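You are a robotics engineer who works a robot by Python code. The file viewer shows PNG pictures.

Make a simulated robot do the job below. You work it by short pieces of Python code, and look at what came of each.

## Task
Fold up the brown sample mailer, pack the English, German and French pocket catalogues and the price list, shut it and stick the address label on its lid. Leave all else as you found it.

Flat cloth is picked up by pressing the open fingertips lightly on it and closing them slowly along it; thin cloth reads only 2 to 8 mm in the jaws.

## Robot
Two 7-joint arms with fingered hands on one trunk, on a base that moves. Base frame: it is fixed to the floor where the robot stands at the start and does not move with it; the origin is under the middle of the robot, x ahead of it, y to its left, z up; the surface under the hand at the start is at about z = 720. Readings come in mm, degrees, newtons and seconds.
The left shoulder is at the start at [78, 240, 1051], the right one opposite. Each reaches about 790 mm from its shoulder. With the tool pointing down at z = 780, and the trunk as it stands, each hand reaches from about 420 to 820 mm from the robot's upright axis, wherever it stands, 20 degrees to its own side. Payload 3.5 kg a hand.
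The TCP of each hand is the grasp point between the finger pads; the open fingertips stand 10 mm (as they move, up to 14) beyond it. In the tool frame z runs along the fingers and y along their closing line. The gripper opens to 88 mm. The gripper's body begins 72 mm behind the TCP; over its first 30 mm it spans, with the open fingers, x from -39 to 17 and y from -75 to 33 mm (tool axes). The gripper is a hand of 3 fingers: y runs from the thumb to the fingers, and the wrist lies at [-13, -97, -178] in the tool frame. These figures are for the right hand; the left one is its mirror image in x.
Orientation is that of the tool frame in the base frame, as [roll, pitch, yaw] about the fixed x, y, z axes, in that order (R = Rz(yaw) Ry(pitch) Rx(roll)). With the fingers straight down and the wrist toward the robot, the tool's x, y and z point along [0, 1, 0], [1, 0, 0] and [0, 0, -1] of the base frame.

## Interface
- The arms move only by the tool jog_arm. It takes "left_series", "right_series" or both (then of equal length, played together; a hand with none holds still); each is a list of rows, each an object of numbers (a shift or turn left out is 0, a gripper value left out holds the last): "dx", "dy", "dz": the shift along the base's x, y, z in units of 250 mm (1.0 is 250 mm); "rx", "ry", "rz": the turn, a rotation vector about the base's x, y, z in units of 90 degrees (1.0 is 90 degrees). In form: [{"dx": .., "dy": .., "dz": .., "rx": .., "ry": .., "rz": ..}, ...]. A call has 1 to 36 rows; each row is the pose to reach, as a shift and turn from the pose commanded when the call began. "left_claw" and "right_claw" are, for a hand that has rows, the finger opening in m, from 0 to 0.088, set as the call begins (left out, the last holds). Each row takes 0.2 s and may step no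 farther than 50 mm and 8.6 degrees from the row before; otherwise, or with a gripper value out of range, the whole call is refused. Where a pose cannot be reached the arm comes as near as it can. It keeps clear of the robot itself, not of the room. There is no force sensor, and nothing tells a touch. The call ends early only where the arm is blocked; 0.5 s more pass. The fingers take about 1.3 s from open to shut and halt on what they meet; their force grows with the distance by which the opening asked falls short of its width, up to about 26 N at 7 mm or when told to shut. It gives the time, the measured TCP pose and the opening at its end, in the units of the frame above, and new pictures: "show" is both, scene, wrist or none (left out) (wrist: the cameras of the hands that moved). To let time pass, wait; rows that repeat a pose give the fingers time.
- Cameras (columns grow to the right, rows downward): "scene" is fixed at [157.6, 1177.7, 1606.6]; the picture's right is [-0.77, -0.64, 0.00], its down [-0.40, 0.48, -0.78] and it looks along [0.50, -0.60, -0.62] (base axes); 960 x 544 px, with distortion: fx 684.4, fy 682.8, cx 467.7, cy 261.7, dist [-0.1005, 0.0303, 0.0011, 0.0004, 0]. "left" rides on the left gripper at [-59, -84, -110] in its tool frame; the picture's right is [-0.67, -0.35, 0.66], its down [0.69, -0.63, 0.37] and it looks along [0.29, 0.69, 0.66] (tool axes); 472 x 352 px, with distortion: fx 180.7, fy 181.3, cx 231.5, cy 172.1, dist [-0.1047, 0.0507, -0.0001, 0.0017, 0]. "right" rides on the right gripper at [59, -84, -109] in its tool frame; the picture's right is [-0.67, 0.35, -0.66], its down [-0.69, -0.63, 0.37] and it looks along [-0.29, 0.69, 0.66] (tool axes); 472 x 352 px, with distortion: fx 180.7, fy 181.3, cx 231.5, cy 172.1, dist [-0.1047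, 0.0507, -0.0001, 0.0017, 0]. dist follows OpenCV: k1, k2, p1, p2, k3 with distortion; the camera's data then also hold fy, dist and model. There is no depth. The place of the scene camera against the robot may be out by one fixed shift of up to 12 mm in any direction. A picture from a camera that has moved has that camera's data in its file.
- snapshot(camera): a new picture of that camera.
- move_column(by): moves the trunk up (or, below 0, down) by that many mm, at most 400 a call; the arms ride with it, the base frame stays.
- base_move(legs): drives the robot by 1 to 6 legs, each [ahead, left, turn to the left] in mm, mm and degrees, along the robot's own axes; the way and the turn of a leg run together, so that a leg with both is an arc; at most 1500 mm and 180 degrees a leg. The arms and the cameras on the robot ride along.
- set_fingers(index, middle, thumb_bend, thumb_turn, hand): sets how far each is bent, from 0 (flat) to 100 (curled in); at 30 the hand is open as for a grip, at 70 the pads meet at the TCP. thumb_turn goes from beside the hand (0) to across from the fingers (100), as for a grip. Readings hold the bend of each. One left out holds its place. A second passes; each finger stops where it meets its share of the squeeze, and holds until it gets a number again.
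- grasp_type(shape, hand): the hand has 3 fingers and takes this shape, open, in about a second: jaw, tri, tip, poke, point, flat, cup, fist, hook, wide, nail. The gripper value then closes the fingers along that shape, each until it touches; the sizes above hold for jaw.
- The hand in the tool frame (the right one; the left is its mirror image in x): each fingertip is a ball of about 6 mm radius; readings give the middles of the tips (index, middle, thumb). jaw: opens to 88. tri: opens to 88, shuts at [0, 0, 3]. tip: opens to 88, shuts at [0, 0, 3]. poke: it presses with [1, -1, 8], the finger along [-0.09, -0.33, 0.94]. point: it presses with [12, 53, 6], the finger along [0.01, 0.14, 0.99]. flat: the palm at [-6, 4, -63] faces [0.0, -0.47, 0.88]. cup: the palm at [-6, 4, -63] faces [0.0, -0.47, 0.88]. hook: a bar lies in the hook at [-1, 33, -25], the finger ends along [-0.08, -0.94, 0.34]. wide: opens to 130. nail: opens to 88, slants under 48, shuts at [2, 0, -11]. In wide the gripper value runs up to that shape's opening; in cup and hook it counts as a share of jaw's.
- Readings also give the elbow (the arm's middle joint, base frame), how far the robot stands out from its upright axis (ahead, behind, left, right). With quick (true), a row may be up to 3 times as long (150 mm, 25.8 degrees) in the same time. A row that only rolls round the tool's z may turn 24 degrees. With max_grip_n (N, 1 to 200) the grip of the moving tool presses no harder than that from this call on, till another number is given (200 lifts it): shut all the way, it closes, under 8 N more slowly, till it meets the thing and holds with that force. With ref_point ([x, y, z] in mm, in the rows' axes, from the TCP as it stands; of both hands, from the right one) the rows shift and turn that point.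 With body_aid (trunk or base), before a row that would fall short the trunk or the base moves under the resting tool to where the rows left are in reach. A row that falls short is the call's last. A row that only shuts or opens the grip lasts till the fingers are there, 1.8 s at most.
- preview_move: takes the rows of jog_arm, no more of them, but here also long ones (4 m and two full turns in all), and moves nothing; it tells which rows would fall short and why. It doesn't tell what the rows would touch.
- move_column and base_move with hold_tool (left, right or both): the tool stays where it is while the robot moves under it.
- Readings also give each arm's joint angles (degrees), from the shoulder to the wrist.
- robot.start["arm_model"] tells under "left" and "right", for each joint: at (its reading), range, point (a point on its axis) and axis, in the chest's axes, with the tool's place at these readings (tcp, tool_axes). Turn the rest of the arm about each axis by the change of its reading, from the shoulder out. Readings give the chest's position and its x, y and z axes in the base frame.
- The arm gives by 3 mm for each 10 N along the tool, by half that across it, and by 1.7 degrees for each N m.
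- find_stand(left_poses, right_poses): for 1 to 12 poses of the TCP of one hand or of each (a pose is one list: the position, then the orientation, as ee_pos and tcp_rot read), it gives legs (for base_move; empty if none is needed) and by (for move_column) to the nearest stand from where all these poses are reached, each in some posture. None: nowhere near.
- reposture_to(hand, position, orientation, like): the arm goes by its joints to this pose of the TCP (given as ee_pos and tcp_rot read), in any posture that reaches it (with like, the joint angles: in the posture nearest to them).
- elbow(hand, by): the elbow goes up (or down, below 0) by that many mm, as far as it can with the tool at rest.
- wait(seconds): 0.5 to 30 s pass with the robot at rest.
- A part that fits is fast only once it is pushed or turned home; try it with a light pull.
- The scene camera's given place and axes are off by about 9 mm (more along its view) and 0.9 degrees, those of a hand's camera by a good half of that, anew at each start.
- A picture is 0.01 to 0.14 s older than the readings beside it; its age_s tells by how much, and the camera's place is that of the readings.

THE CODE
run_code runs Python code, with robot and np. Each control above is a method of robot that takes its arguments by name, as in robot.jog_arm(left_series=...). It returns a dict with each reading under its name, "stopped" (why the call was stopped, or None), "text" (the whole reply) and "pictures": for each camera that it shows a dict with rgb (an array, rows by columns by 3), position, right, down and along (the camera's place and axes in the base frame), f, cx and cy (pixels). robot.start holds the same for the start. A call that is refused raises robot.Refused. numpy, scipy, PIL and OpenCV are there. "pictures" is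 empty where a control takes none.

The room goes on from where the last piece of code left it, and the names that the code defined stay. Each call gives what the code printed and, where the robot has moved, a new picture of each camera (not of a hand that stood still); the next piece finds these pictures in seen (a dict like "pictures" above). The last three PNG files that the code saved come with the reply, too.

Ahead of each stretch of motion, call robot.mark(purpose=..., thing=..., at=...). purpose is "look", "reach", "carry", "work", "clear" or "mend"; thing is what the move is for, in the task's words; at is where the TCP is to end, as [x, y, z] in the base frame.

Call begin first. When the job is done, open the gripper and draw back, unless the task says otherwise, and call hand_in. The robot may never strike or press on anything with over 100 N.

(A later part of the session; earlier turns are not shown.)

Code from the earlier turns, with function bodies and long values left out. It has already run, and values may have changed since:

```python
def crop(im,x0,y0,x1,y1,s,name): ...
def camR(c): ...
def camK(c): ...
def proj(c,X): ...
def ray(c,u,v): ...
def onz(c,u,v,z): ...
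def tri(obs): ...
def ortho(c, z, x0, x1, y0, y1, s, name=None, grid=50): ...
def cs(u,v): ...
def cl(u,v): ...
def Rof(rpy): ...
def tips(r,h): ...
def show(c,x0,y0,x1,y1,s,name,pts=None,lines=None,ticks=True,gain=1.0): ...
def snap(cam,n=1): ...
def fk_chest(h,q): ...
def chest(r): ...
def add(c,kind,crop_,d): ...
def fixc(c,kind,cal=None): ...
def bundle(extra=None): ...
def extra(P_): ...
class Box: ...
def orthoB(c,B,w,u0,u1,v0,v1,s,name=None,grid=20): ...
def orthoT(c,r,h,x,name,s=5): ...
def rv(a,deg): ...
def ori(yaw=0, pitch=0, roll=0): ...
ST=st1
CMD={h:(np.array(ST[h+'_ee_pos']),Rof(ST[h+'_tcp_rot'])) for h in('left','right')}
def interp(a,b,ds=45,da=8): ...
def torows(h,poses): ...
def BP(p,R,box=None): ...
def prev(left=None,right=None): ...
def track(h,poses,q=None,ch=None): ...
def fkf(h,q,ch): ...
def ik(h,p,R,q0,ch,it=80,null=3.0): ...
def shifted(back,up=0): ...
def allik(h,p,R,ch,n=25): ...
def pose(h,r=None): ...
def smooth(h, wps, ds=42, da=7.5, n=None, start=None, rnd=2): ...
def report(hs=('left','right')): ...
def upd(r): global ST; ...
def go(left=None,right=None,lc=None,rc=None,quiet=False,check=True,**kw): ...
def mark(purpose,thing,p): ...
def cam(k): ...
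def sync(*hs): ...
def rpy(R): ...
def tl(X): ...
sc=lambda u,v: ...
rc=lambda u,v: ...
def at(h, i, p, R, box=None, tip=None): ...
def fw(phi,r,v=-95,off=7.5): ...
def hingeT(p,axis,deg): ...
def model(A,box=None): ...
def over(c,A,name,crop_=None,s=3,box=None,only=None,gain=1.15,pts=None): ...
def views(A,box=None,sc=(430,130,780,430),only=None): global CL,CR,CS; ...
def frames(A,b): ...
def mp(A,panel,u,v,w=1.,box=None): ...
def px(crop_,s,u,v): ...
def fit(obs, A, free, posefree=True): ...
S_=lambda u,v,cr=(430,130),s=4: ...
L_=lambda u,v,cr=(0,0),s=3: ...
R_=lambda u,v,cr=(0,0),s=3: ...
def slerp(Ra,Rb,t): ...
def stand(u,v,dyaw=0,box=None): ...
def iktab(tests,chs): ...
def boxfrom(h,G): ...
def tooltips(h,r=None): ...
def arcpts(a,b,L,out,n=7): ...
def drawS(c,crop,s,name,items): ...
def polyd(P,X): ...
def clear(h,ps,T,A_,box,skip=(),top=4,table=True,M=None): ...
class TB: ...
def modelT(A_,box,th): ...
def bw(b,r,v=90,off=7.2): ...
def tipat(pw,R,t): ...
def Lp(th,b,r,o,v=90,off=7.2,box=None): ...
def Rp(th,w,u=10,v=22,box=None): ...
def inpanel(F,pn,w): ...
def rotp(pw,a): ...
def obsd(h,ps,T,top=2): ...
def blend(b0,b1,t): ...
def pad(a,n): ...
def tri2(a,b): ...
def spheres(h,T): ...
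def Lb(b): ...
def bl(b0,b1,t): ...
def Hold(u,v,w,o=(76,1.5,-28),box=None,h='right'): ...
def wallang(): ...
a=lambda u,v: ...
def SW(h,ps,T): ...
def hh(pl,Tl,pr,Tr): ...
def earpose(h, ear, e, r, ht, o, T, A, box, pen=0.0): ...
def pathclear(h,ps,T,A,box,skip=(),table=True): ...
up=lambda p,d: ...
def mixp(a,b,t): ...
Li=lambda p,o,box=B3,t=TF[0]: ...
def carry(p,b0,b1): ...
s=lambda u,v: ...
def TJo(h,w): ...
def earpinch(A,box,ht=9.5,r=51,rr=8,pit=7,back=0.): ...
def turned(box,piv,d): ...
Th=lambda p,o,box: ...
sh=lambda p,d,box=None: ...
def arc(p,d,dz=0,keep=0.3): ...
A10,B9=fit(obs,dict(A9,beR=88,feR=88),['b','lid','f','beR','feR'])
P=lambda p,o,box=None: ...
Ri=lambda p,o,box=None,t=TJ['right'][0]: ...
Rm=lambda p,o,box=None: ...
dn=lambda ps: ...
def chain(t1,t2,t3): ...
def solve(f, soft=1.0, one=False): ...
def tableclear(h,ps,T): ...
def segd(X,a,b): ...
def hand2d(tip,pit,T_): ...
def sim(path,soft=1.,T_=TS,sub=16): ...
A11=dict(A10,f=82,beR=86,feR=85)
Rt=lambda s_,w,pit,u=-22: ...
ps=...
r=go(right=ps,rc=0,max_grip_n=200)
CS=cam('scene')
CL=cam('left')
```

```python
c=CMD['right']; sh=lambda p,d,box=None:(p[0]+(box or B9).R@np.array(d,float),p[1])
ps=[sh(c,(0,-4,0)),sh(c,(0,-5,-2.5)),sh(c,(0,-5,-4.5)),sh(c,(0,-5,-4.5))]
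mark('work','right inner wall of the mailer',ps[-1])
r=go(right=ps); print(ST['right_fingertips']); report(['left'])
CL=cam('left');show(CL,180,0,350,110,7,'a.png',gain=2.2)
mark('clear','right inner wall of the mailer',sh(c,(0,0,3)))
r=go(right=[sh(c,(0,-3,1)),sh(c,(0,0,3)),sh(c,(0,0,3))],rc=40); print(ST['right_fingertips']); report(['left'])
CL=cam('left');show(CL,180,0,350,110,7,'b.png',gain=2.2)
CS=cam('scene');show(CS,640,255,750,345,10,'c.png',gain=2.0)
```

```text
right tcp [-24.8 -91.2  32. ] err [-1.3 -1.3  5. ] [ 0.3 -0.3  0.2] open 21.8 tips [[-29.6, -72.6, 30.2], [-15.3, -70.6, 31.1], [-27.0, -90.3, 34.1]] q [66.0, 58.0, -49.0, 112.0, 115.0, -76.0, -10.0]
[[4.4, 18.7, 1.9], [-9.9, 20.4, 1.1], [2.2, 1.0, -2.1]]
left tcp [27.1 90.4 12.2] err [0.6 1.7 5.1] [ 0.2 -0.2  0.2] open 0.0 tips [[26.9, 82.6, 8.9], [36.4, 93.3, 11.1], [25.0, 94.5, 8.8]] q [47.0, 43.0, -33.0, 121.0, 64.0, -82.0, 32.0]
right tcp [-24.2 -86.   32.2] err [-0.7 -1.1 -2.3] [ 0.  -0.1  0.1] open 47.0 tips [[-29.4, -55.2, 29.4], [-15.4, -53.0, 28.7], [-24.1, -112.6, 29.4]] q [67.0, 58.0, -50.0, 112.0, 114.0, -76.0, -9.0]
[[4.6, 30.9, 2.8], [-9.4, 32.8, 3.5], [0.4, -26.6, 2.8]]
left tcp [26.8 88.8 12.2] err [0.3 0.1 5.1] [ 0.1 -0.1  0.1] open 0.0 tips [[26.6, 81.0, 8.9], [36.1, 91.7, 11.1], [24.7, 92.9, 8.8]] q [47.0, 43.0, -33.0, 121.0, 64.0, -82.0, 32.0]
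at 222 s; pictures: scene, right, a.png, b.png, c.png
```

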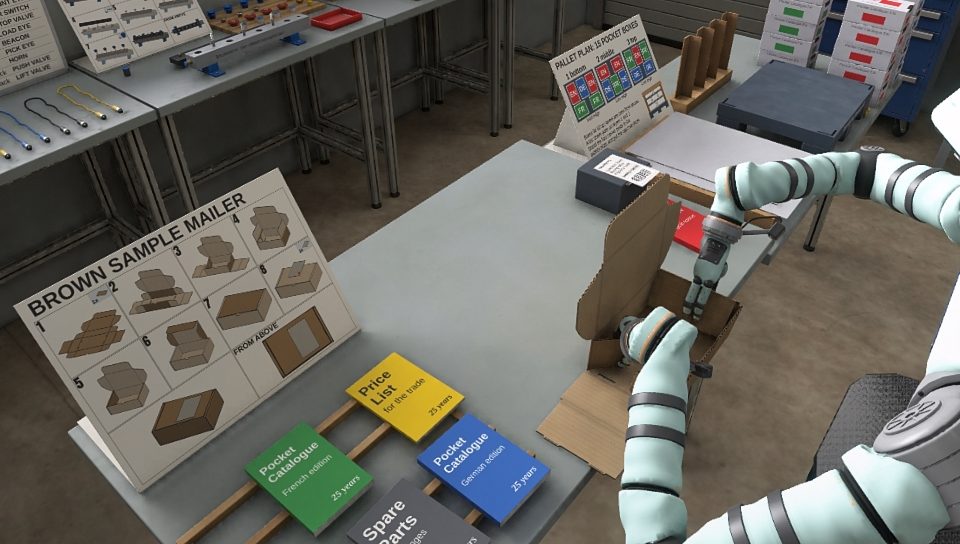

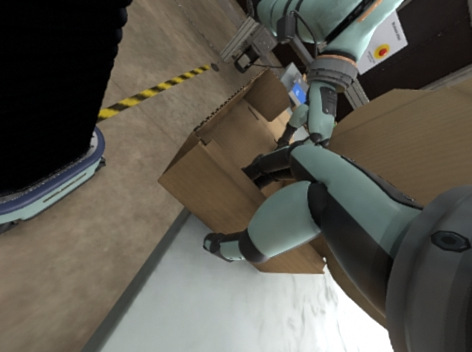

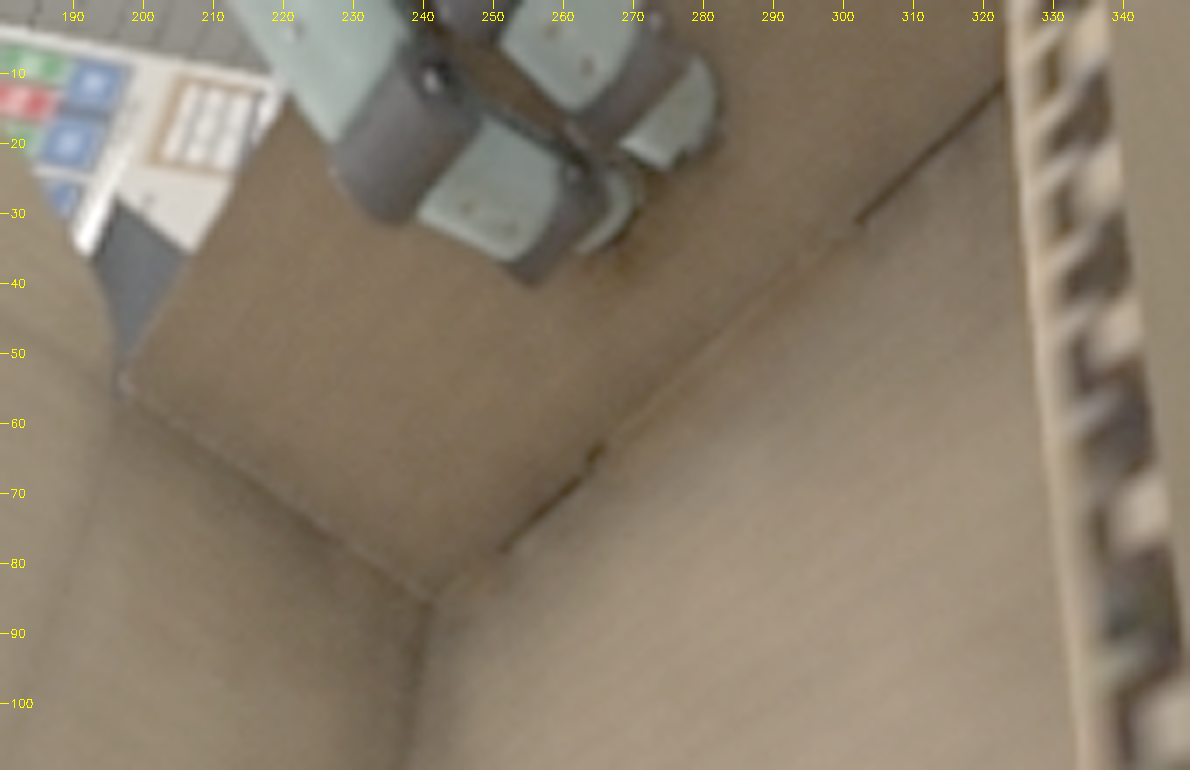

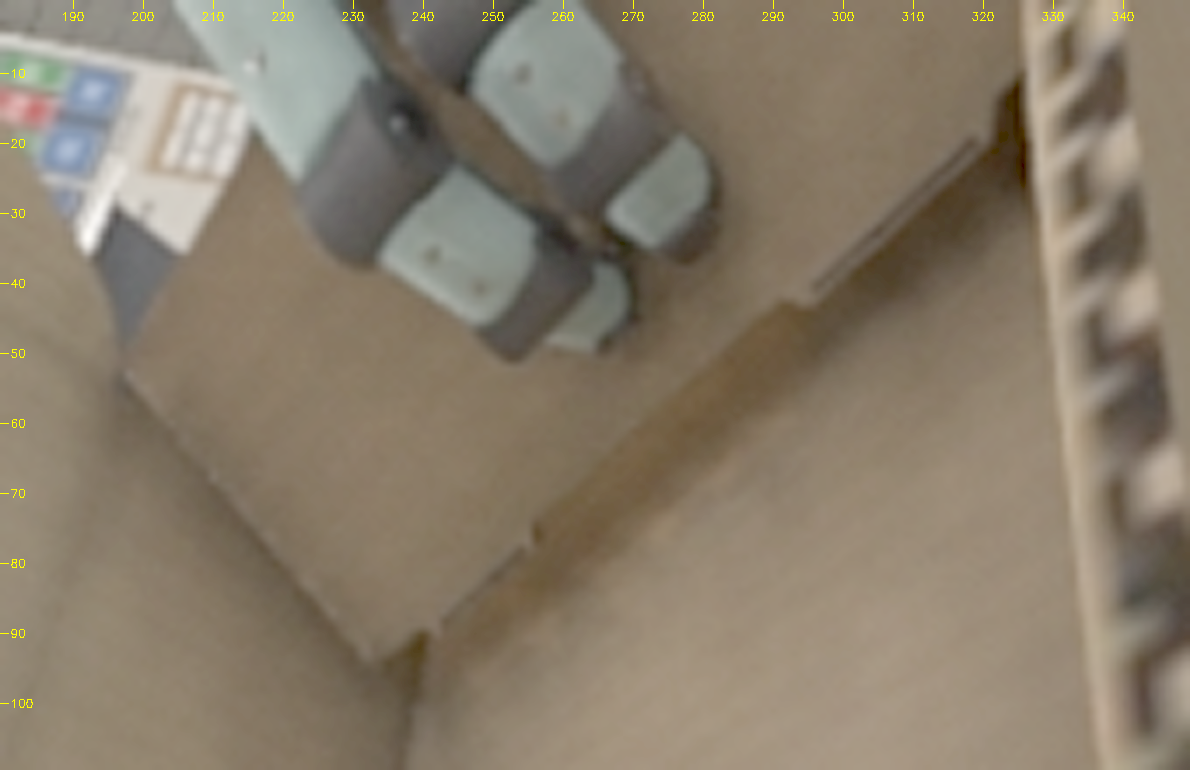

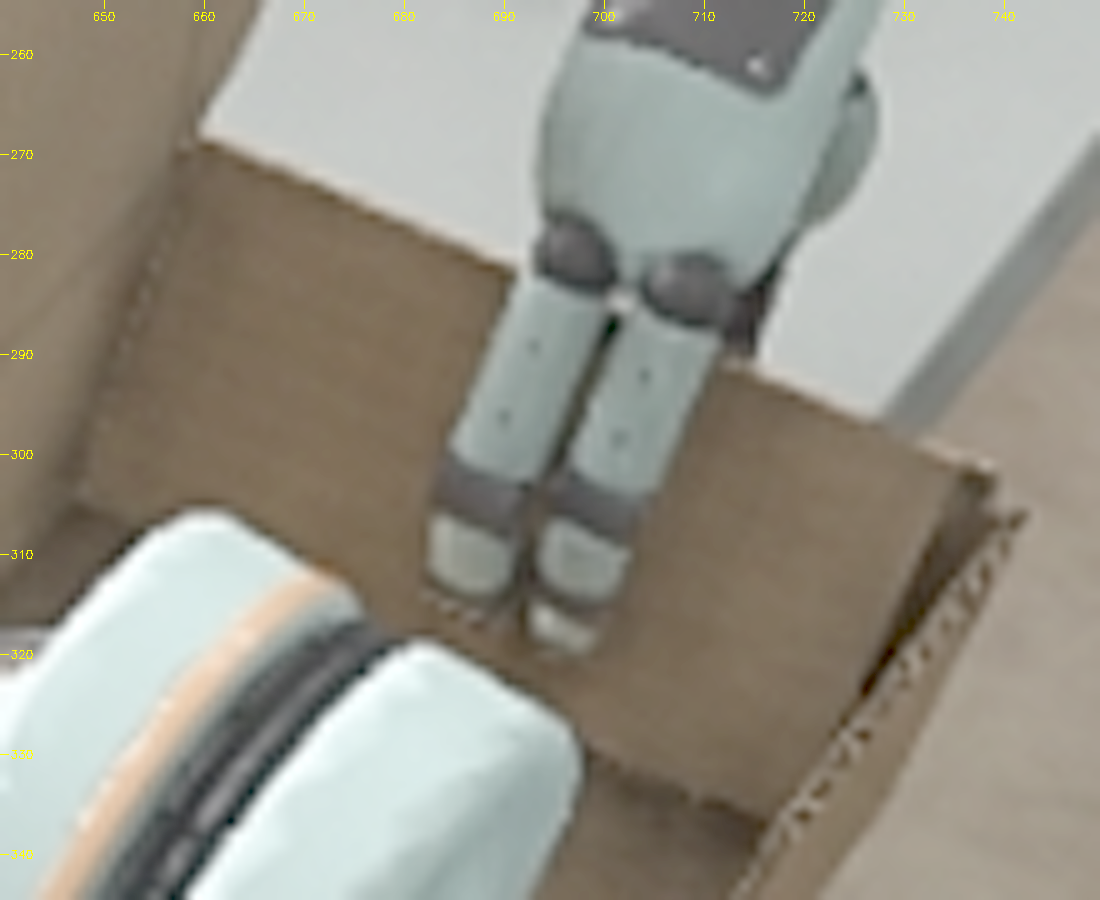

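```python
PP=lambda W,pit=11,v=-105.5,u=-14:tipat(B9.W((u,v,W)),B9.R@ori(90,pit,0),np.array([0,0,3.]))
mark('mend','right inner wall of the mailer',PP(8))
r=go(right=[PP(31,2),PP(28,5),PP(23,9),PP(19)],rc=17); print(ST['right_fingertips'])
r=go(right=[PP(19),PP(19),PP(16),PP(12),PP(9),PP(8)],rc=0,max_grip_n=14); print(ST['right_fingertips']); report(['left'])
CL=cam('left');show(CL,180,0,350,110,7,'a.png',gain=2.2)
CS=cam('scene');show(CS,640,255,750,345,10,'b.png',gain=2.0)
CR=cam('right');show(CR,120,60,380,300,4,'c.png',gain=1.5)
```

```text
right tcp [-21.1 -88.2  24.2] err [-0.  -4.4  2.3] [ 0.  -0.3  0.1] open 19.2 tips [[-26.7, -77.4, 25.1], [-13.1, -75.5, 25.8], [-22.9, -92.3, 25.6]] q [57.0, 57.0, -43.0, 110.0, 118.0, -69.0, -22.0]
[[5.4, 10.9, 1.2], [-8.3, 12.6, 0.9], [1.9, -3.7, -2.2]]
right tcp [-21.1 -87.3  12.3] err [-0.  -3.5  1.4] [ 0.1 -0.4 -0. ] open 18.6 tips [[-27.1, -75.4, 13.0], [-13.0, -74.6, 13.9], [-22.3, -93.0, 12.4]] q [56.0, 56.0, -43.0, 110.0, 117.0, -68.0, -24.0]
[[5.8, 11.9, 1.6], [-8.3, 12.6, 0.9], [1.3, -5.6, -1.2]]
left tcp [26.7 88.6 12.2] err [ 0.2 -0.1  5.1] [ 0.1 -0.3  0.1] open 0.0 tips [[26.5, 80.8, 8.9], [36.0, 91.5, 11.1], [24.6, 92.7, 8.8]] q [47.0, 43.0, -33.0, 121.0, 64.0, -82.0, 32.0]
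at 225 s; pictures: scene, right, a.png, b.png, c.png
```

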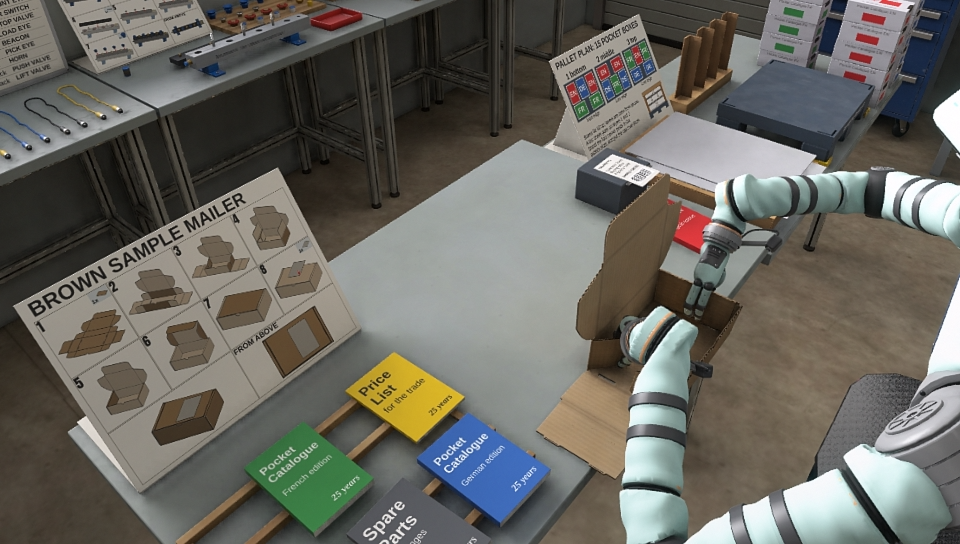

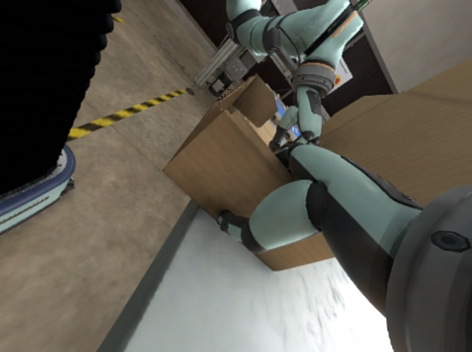

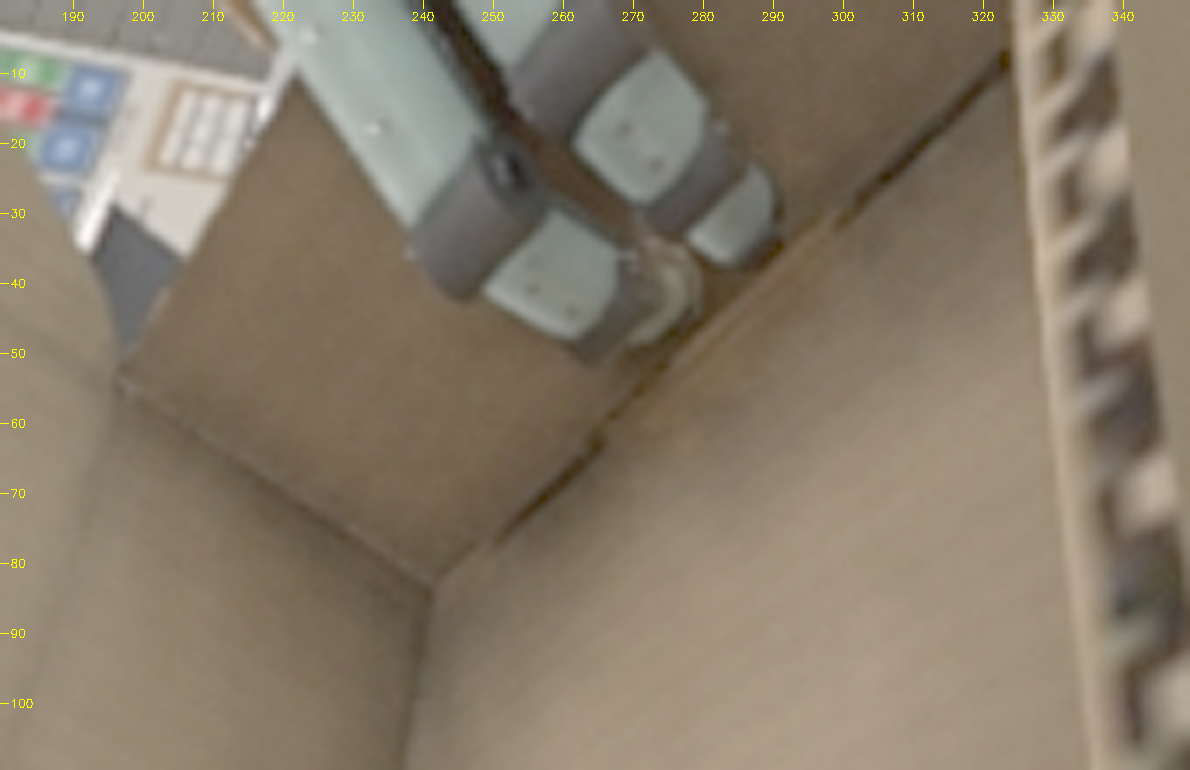

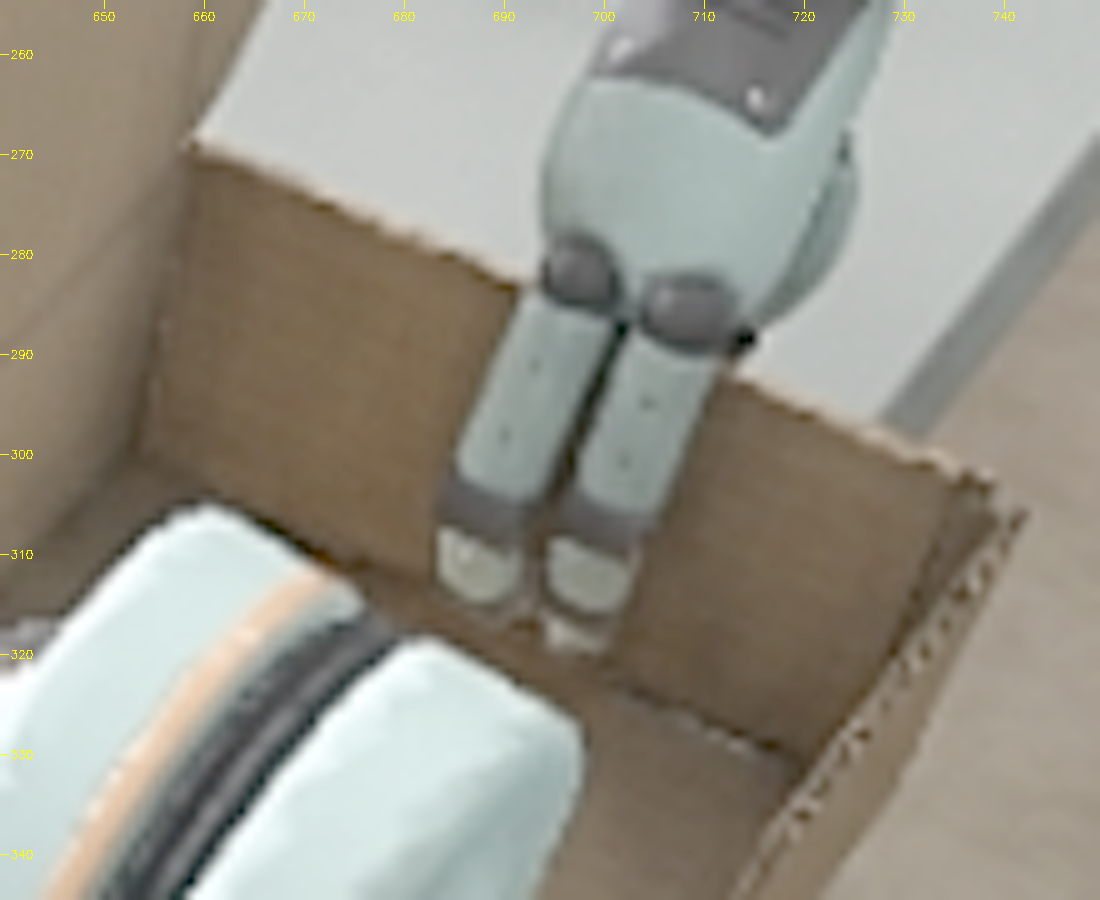

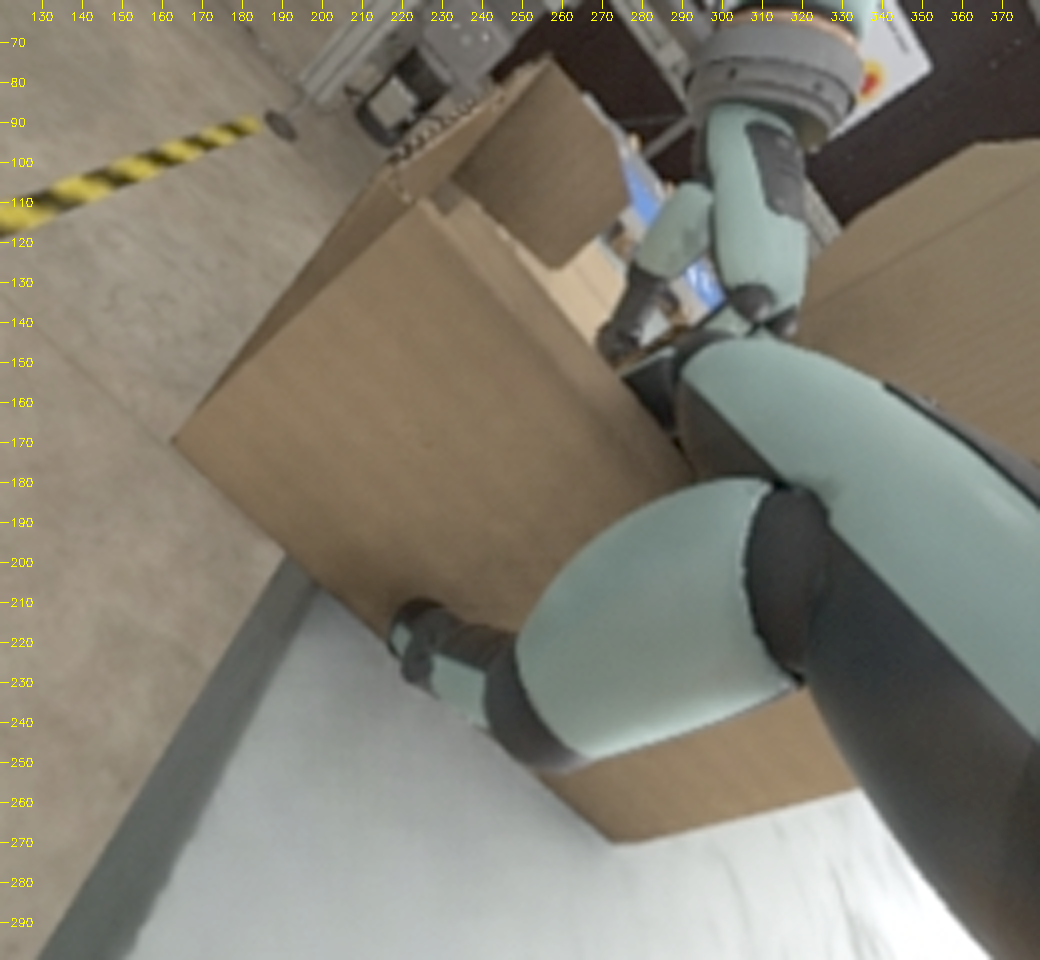

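```python
ps=[PP(7,13,-108),PP(5,15,-108.5),PP(3.5,15,-108.5),PP(3.5,15,-108.5)]
mark('work','right inner wall of the mailer',ps[-1])
r=go(right=ps); print(ST['right_fingertips'],B9.L(tips(ST,'right')).round(1)); report(['left'])
CL=cam('left');show(CL,180,0,350,110,7,'a.png',gain=2.2)
CS=cam('scene');show(CS,640,255,750,345,10,'b.png',gain=2.0)
CR=cam('right');show(CR,120,60,380,300,4,'c.png',gain=1.5)
```

```text
right tcp [-21.6 -87.7  10.5] err [-0.6 -0.7  4.1] [-0.9 -0.3  0.1] open 16.4 tips [[-26.4, -76.8, 11.2], [-12.9, -76.3, 12.3], [-23.2, -93.3, 8.5]] q [54.0, 56.0, -41.0, 109.0, 119.0, -67.0, -28.0]
[[4.6, 10.8, 2.0], [-8.9, 11.3, 1.0], [1.7, -5.9, 0.6]] [[ -19.2  -99.    11.2]
 [  -5.7  -98.7   12.3]
 [ -16.3 -115.5    8.5]]
left tcp [26.1 89.6 11.7] err [-0.4  0.9  4.6] [ 0.  -0.2  0.2] open 0.0 tips [[25.9, 81.8, 8.4], [35.4, 92.5, 10.6], [23.7, 91.8, 7.3]] q [47.0, 43.0, -33.0, 121.0, 64.0, -82.0, 32.0]
at 227 s; pictures: scene, right, a.png, b.png, c.png
```

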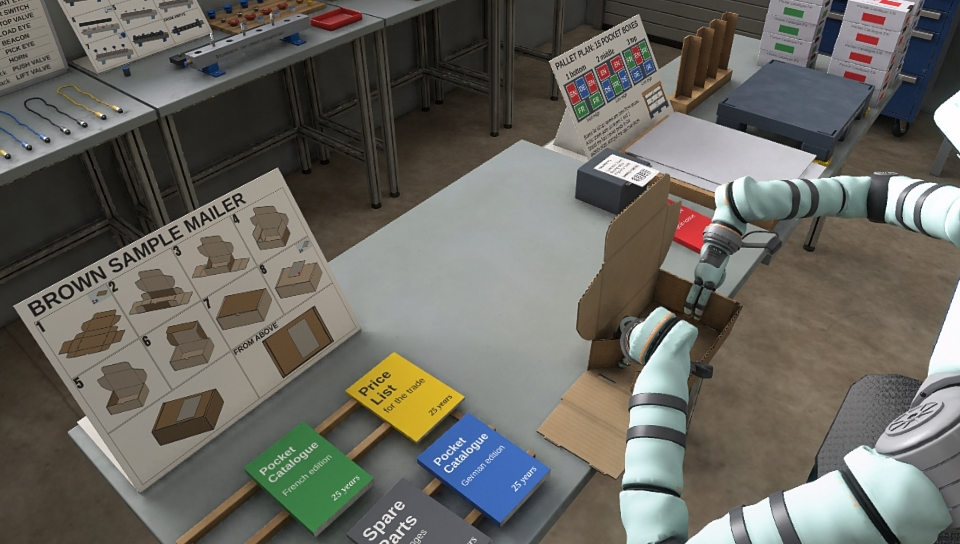

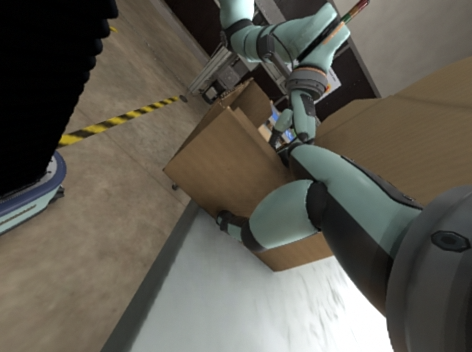

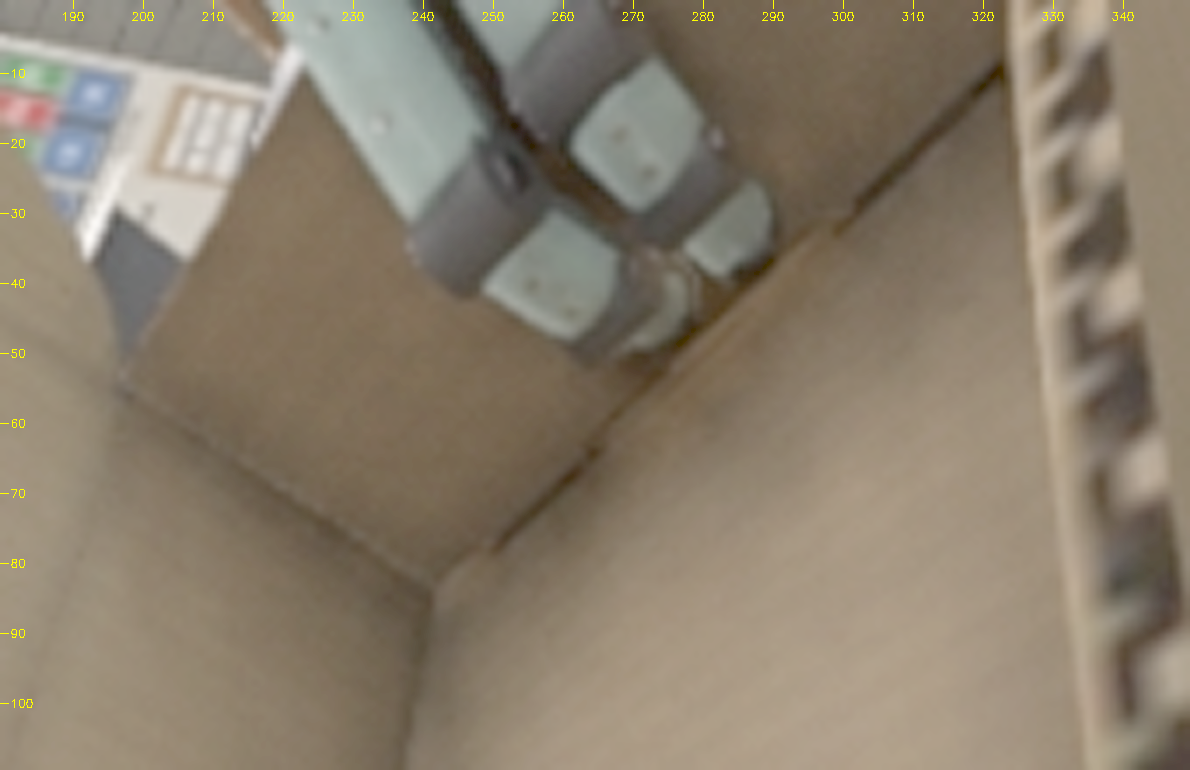

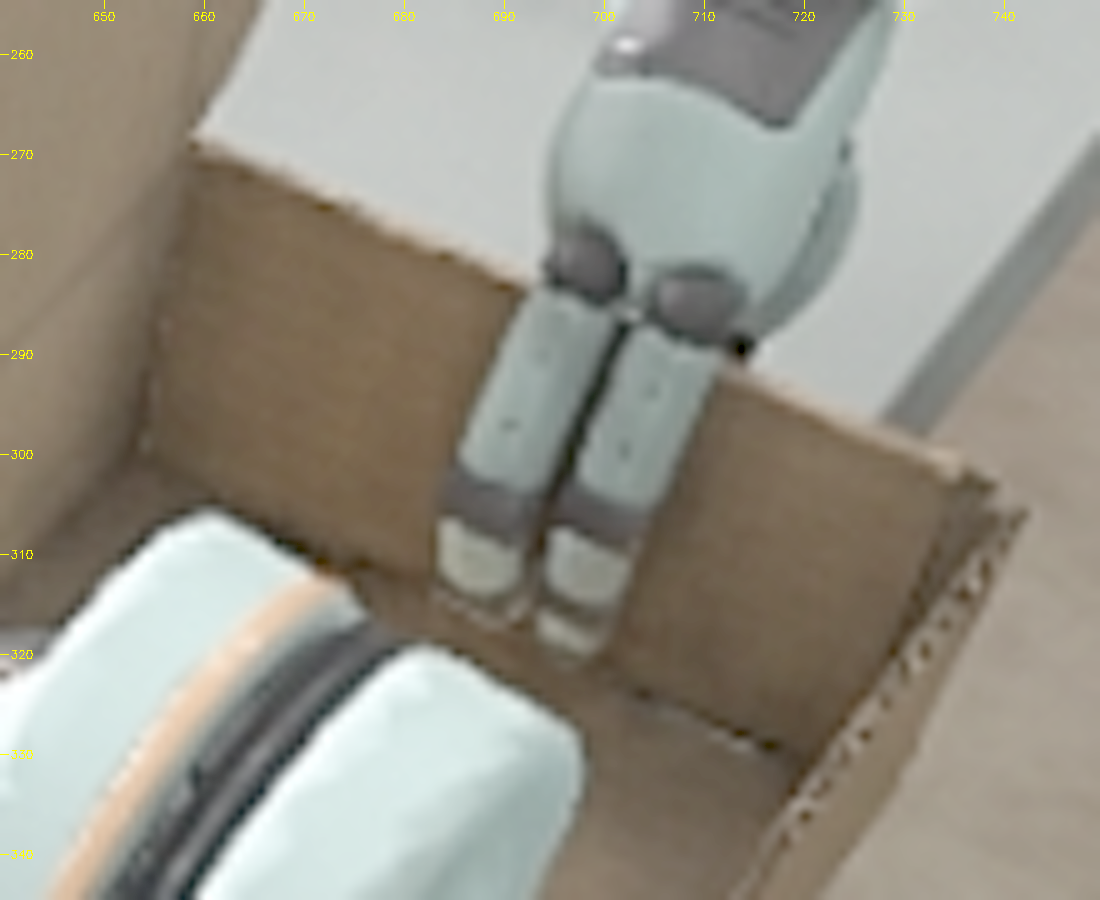

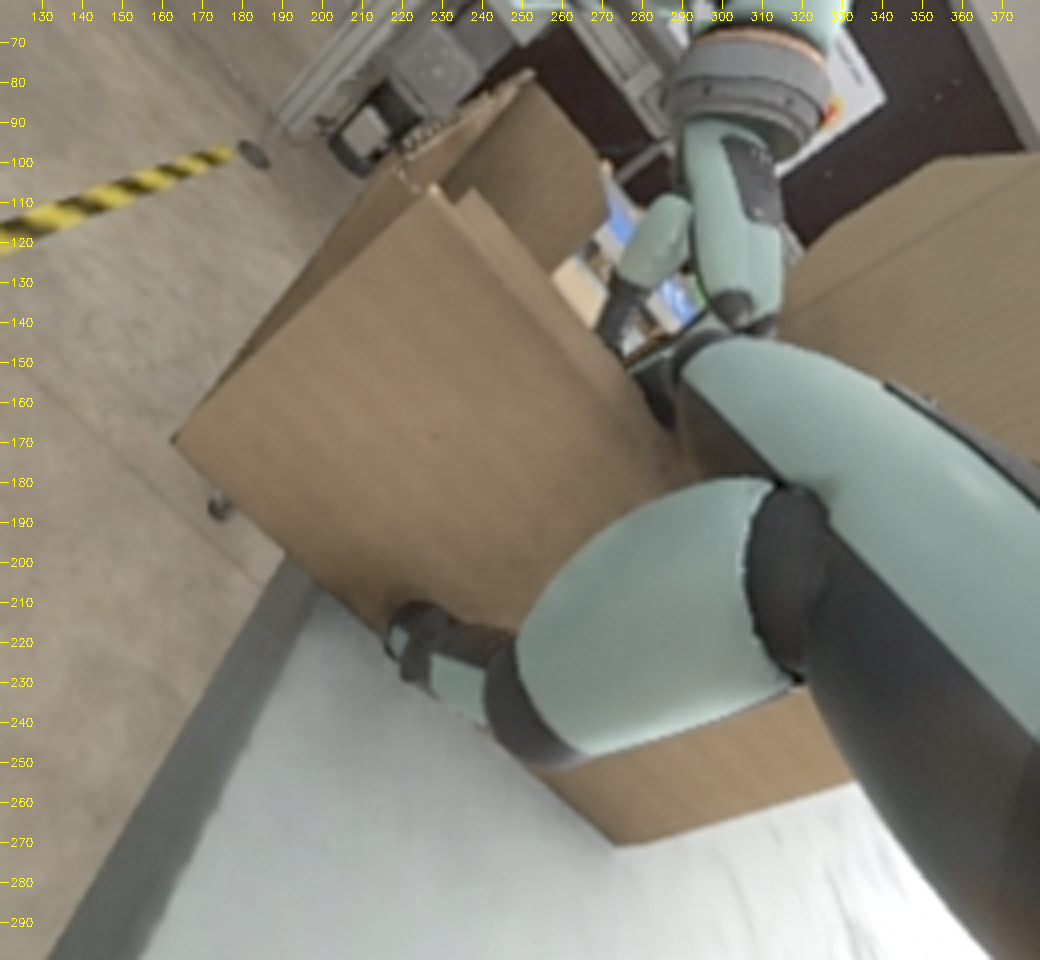

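```python
ps=[PP(1,15,-108.5),PP(-1,15,-108.5),PP(-1,15,-108.5)]
mark('work','right inner wall of the mailer',ps[-1])
r=go(right=ps); print(ST['right_fingertips'],B9.L(tips(ST,'right')).round(1))
CL=cam('left');show(CL,225,0,345,100,10,'a.png',gain=2.2)
mark('clear','right inner wall of the mailer',PP(16,12,-108))
r=go(right=[PP(2,15,-108.5),PP(8,14,-108.5),PP(16,12,-108)],rc=30); print(ST['right_fingertips']); report(['left'])
CL=cam('left');show(CL,225,0,345,100,10,'b.png',gain=2.2)
CS=cam('scene');show(CS,640,255,750,345,10,'c.png',gain=2.0)
```

```text
right tcp [-21.2 -87.8   9.7] err [-0.2 -0.8  7.8] [-0.9 -0.3  0.1] open 17.5 tips [[-26.2, -76.8, 10.8], [-12.0, -75.7, 11.2], [-22.4, -93.8, 9.7]] q [54.0, 56.0, -41.0, 108.0, 119.0, -67.0, -28.0]
[[4.8, 11.0, 1.6], [-9.4, 11.9, 1.5], [1.3, -5.8, -1.5]] [[ -19.   -99.    10.8]
 [  -4.8  -98.1   11.2]
 [ -15.5 -116.     9.7]]
right tcp [-20.8 -87.   18.6] err [ 0.2 -0.6 -0.3] [ 0.1  0.  -0.2] open 28.8 tips [[-26.3, -64.9, 20.3], [-11.3, -65.2, 20.2], [-21.9, -104.1, 13.5]] q [56.0, 57.0, -42.0, 110.0, 118.0, -68.0, -24.0]
[[5.2, 22.0, 3.0], [-9.8, 21.5, 3.0], [1.3, -17.8, 1.4]]
left tcp [26.3 89.3 11.8] err [-0.2  0.6  4.7] [ 0.1 -0.1  0. ] open 0.0 tips [[26.2, 82.0, 9.4], [35.6, 92.2, 10.7], [23.2, 92.9, 7.5]] q [47.0, 43.0, -33.0, 121.0, 64.0, -82.0, 32.0]
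at 229 s; pictures: scene, right, a.png, b.png, c.png
```

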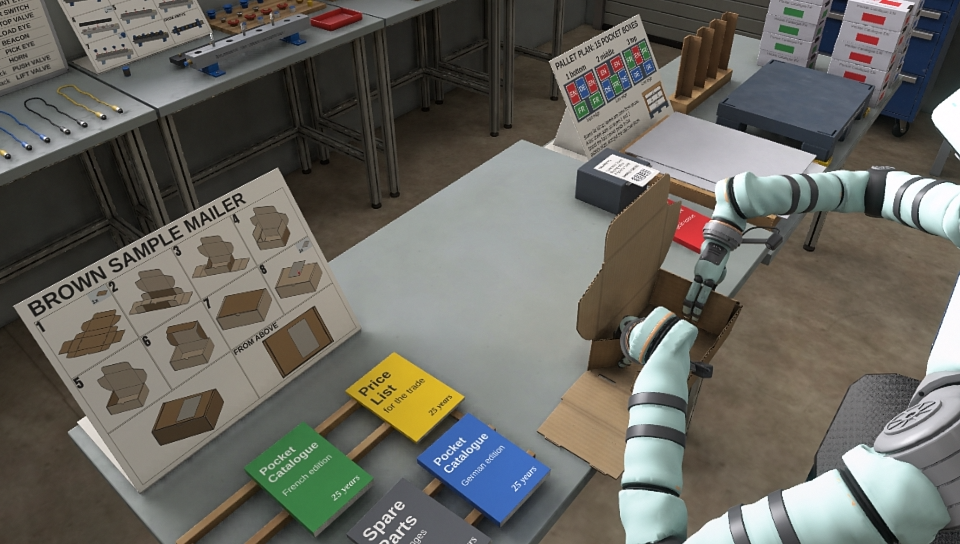

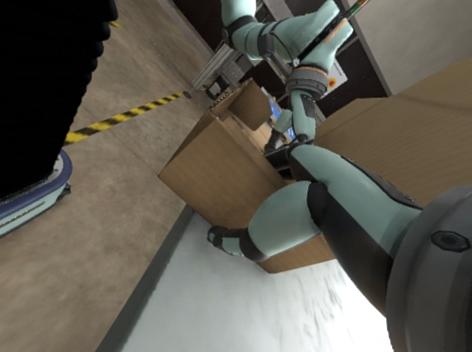

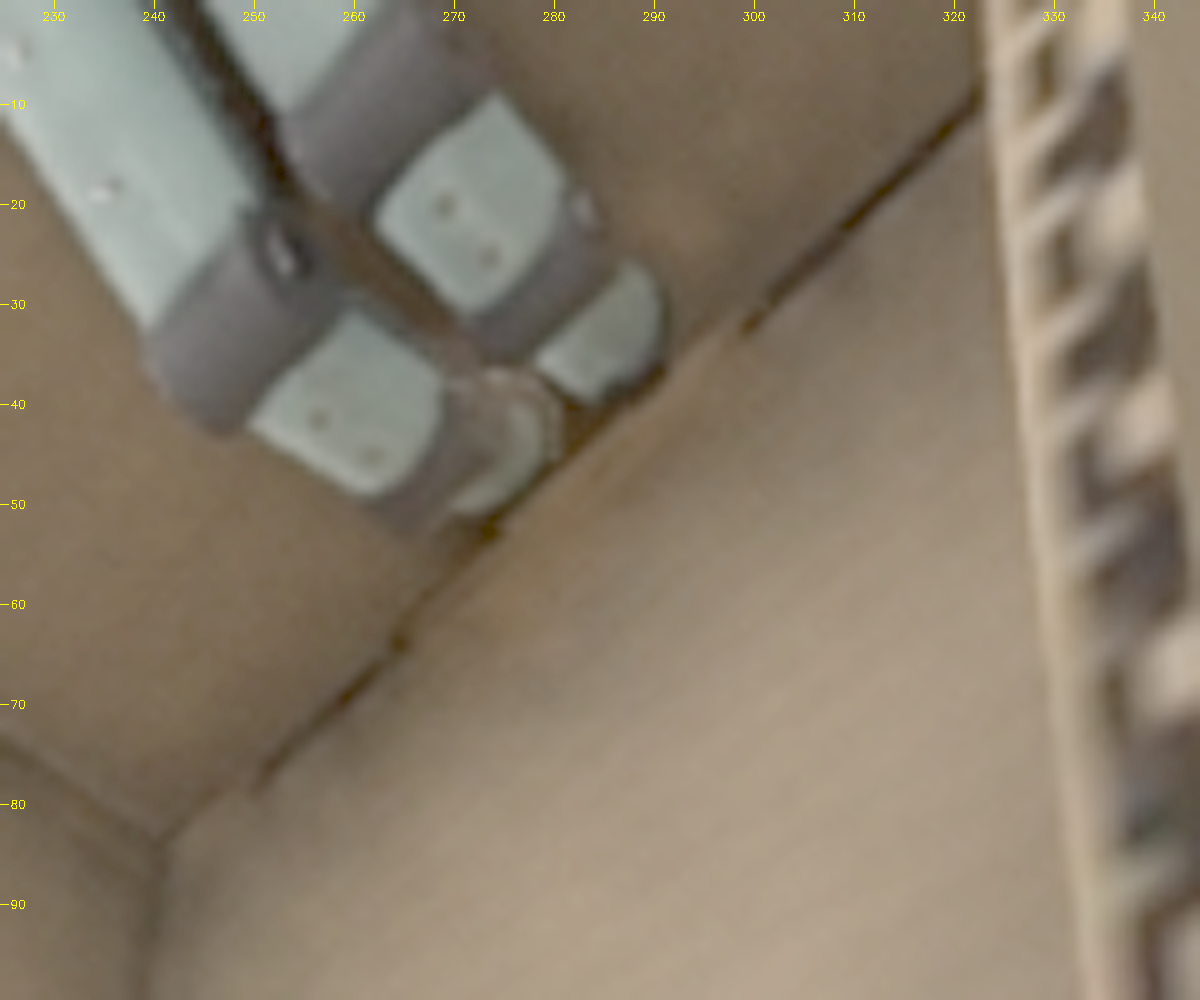

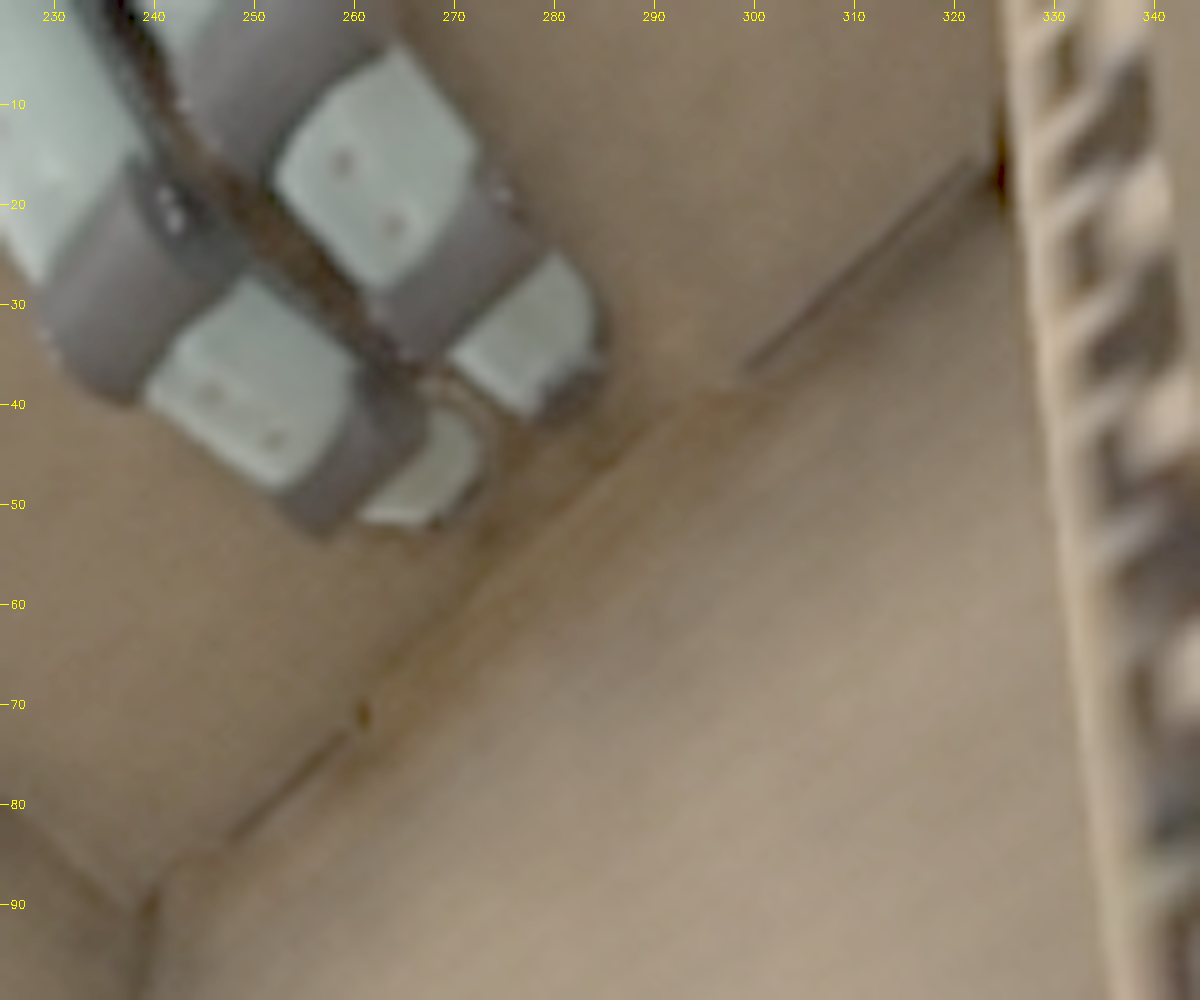

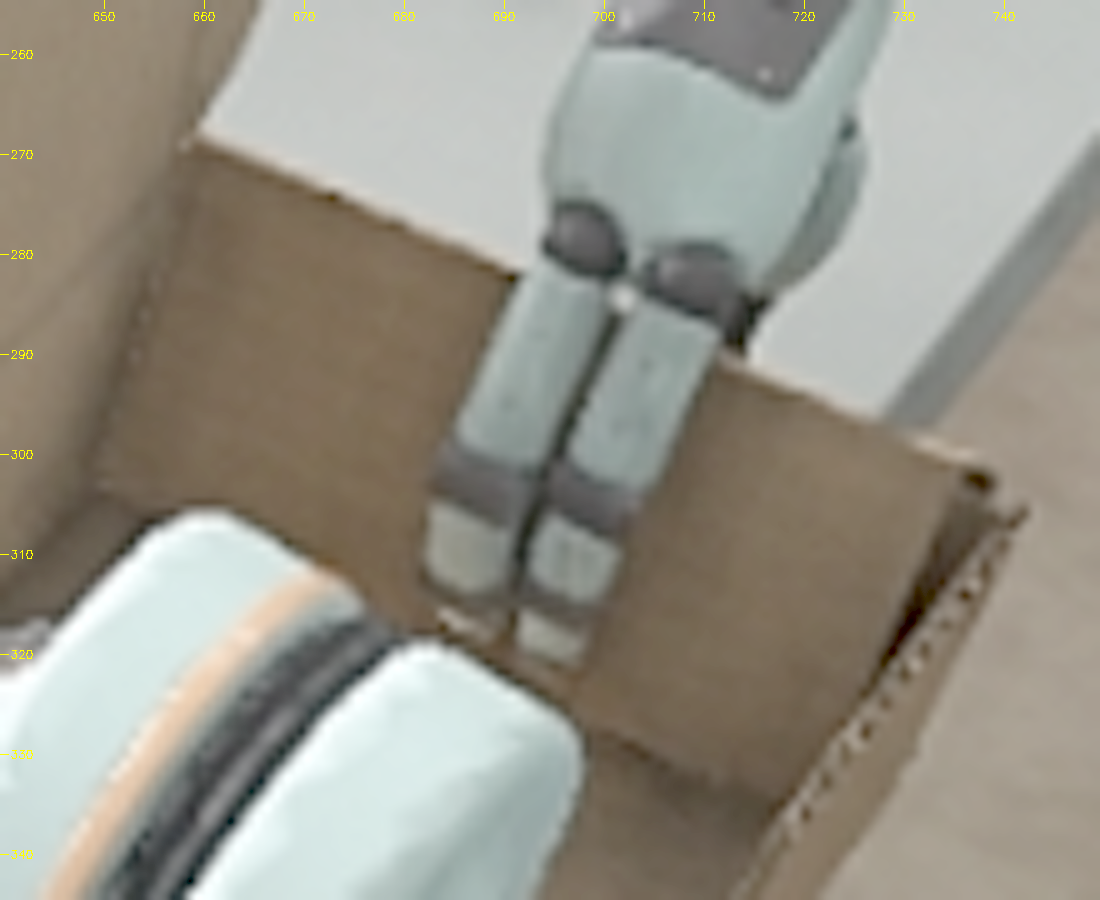

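```python
show(CR,205,85,285,165,14,'a.png',gain=1.6)
CR2=cam('right'); show(CR2,195,90,275,170,14,'b.png',gain=1.6)
CL=cam('left'); show(CL,170,230,472,352,4,'c.png',gain=1.4)
```

```text
at 229 s; pictures: a.png, b.png, c.png
```

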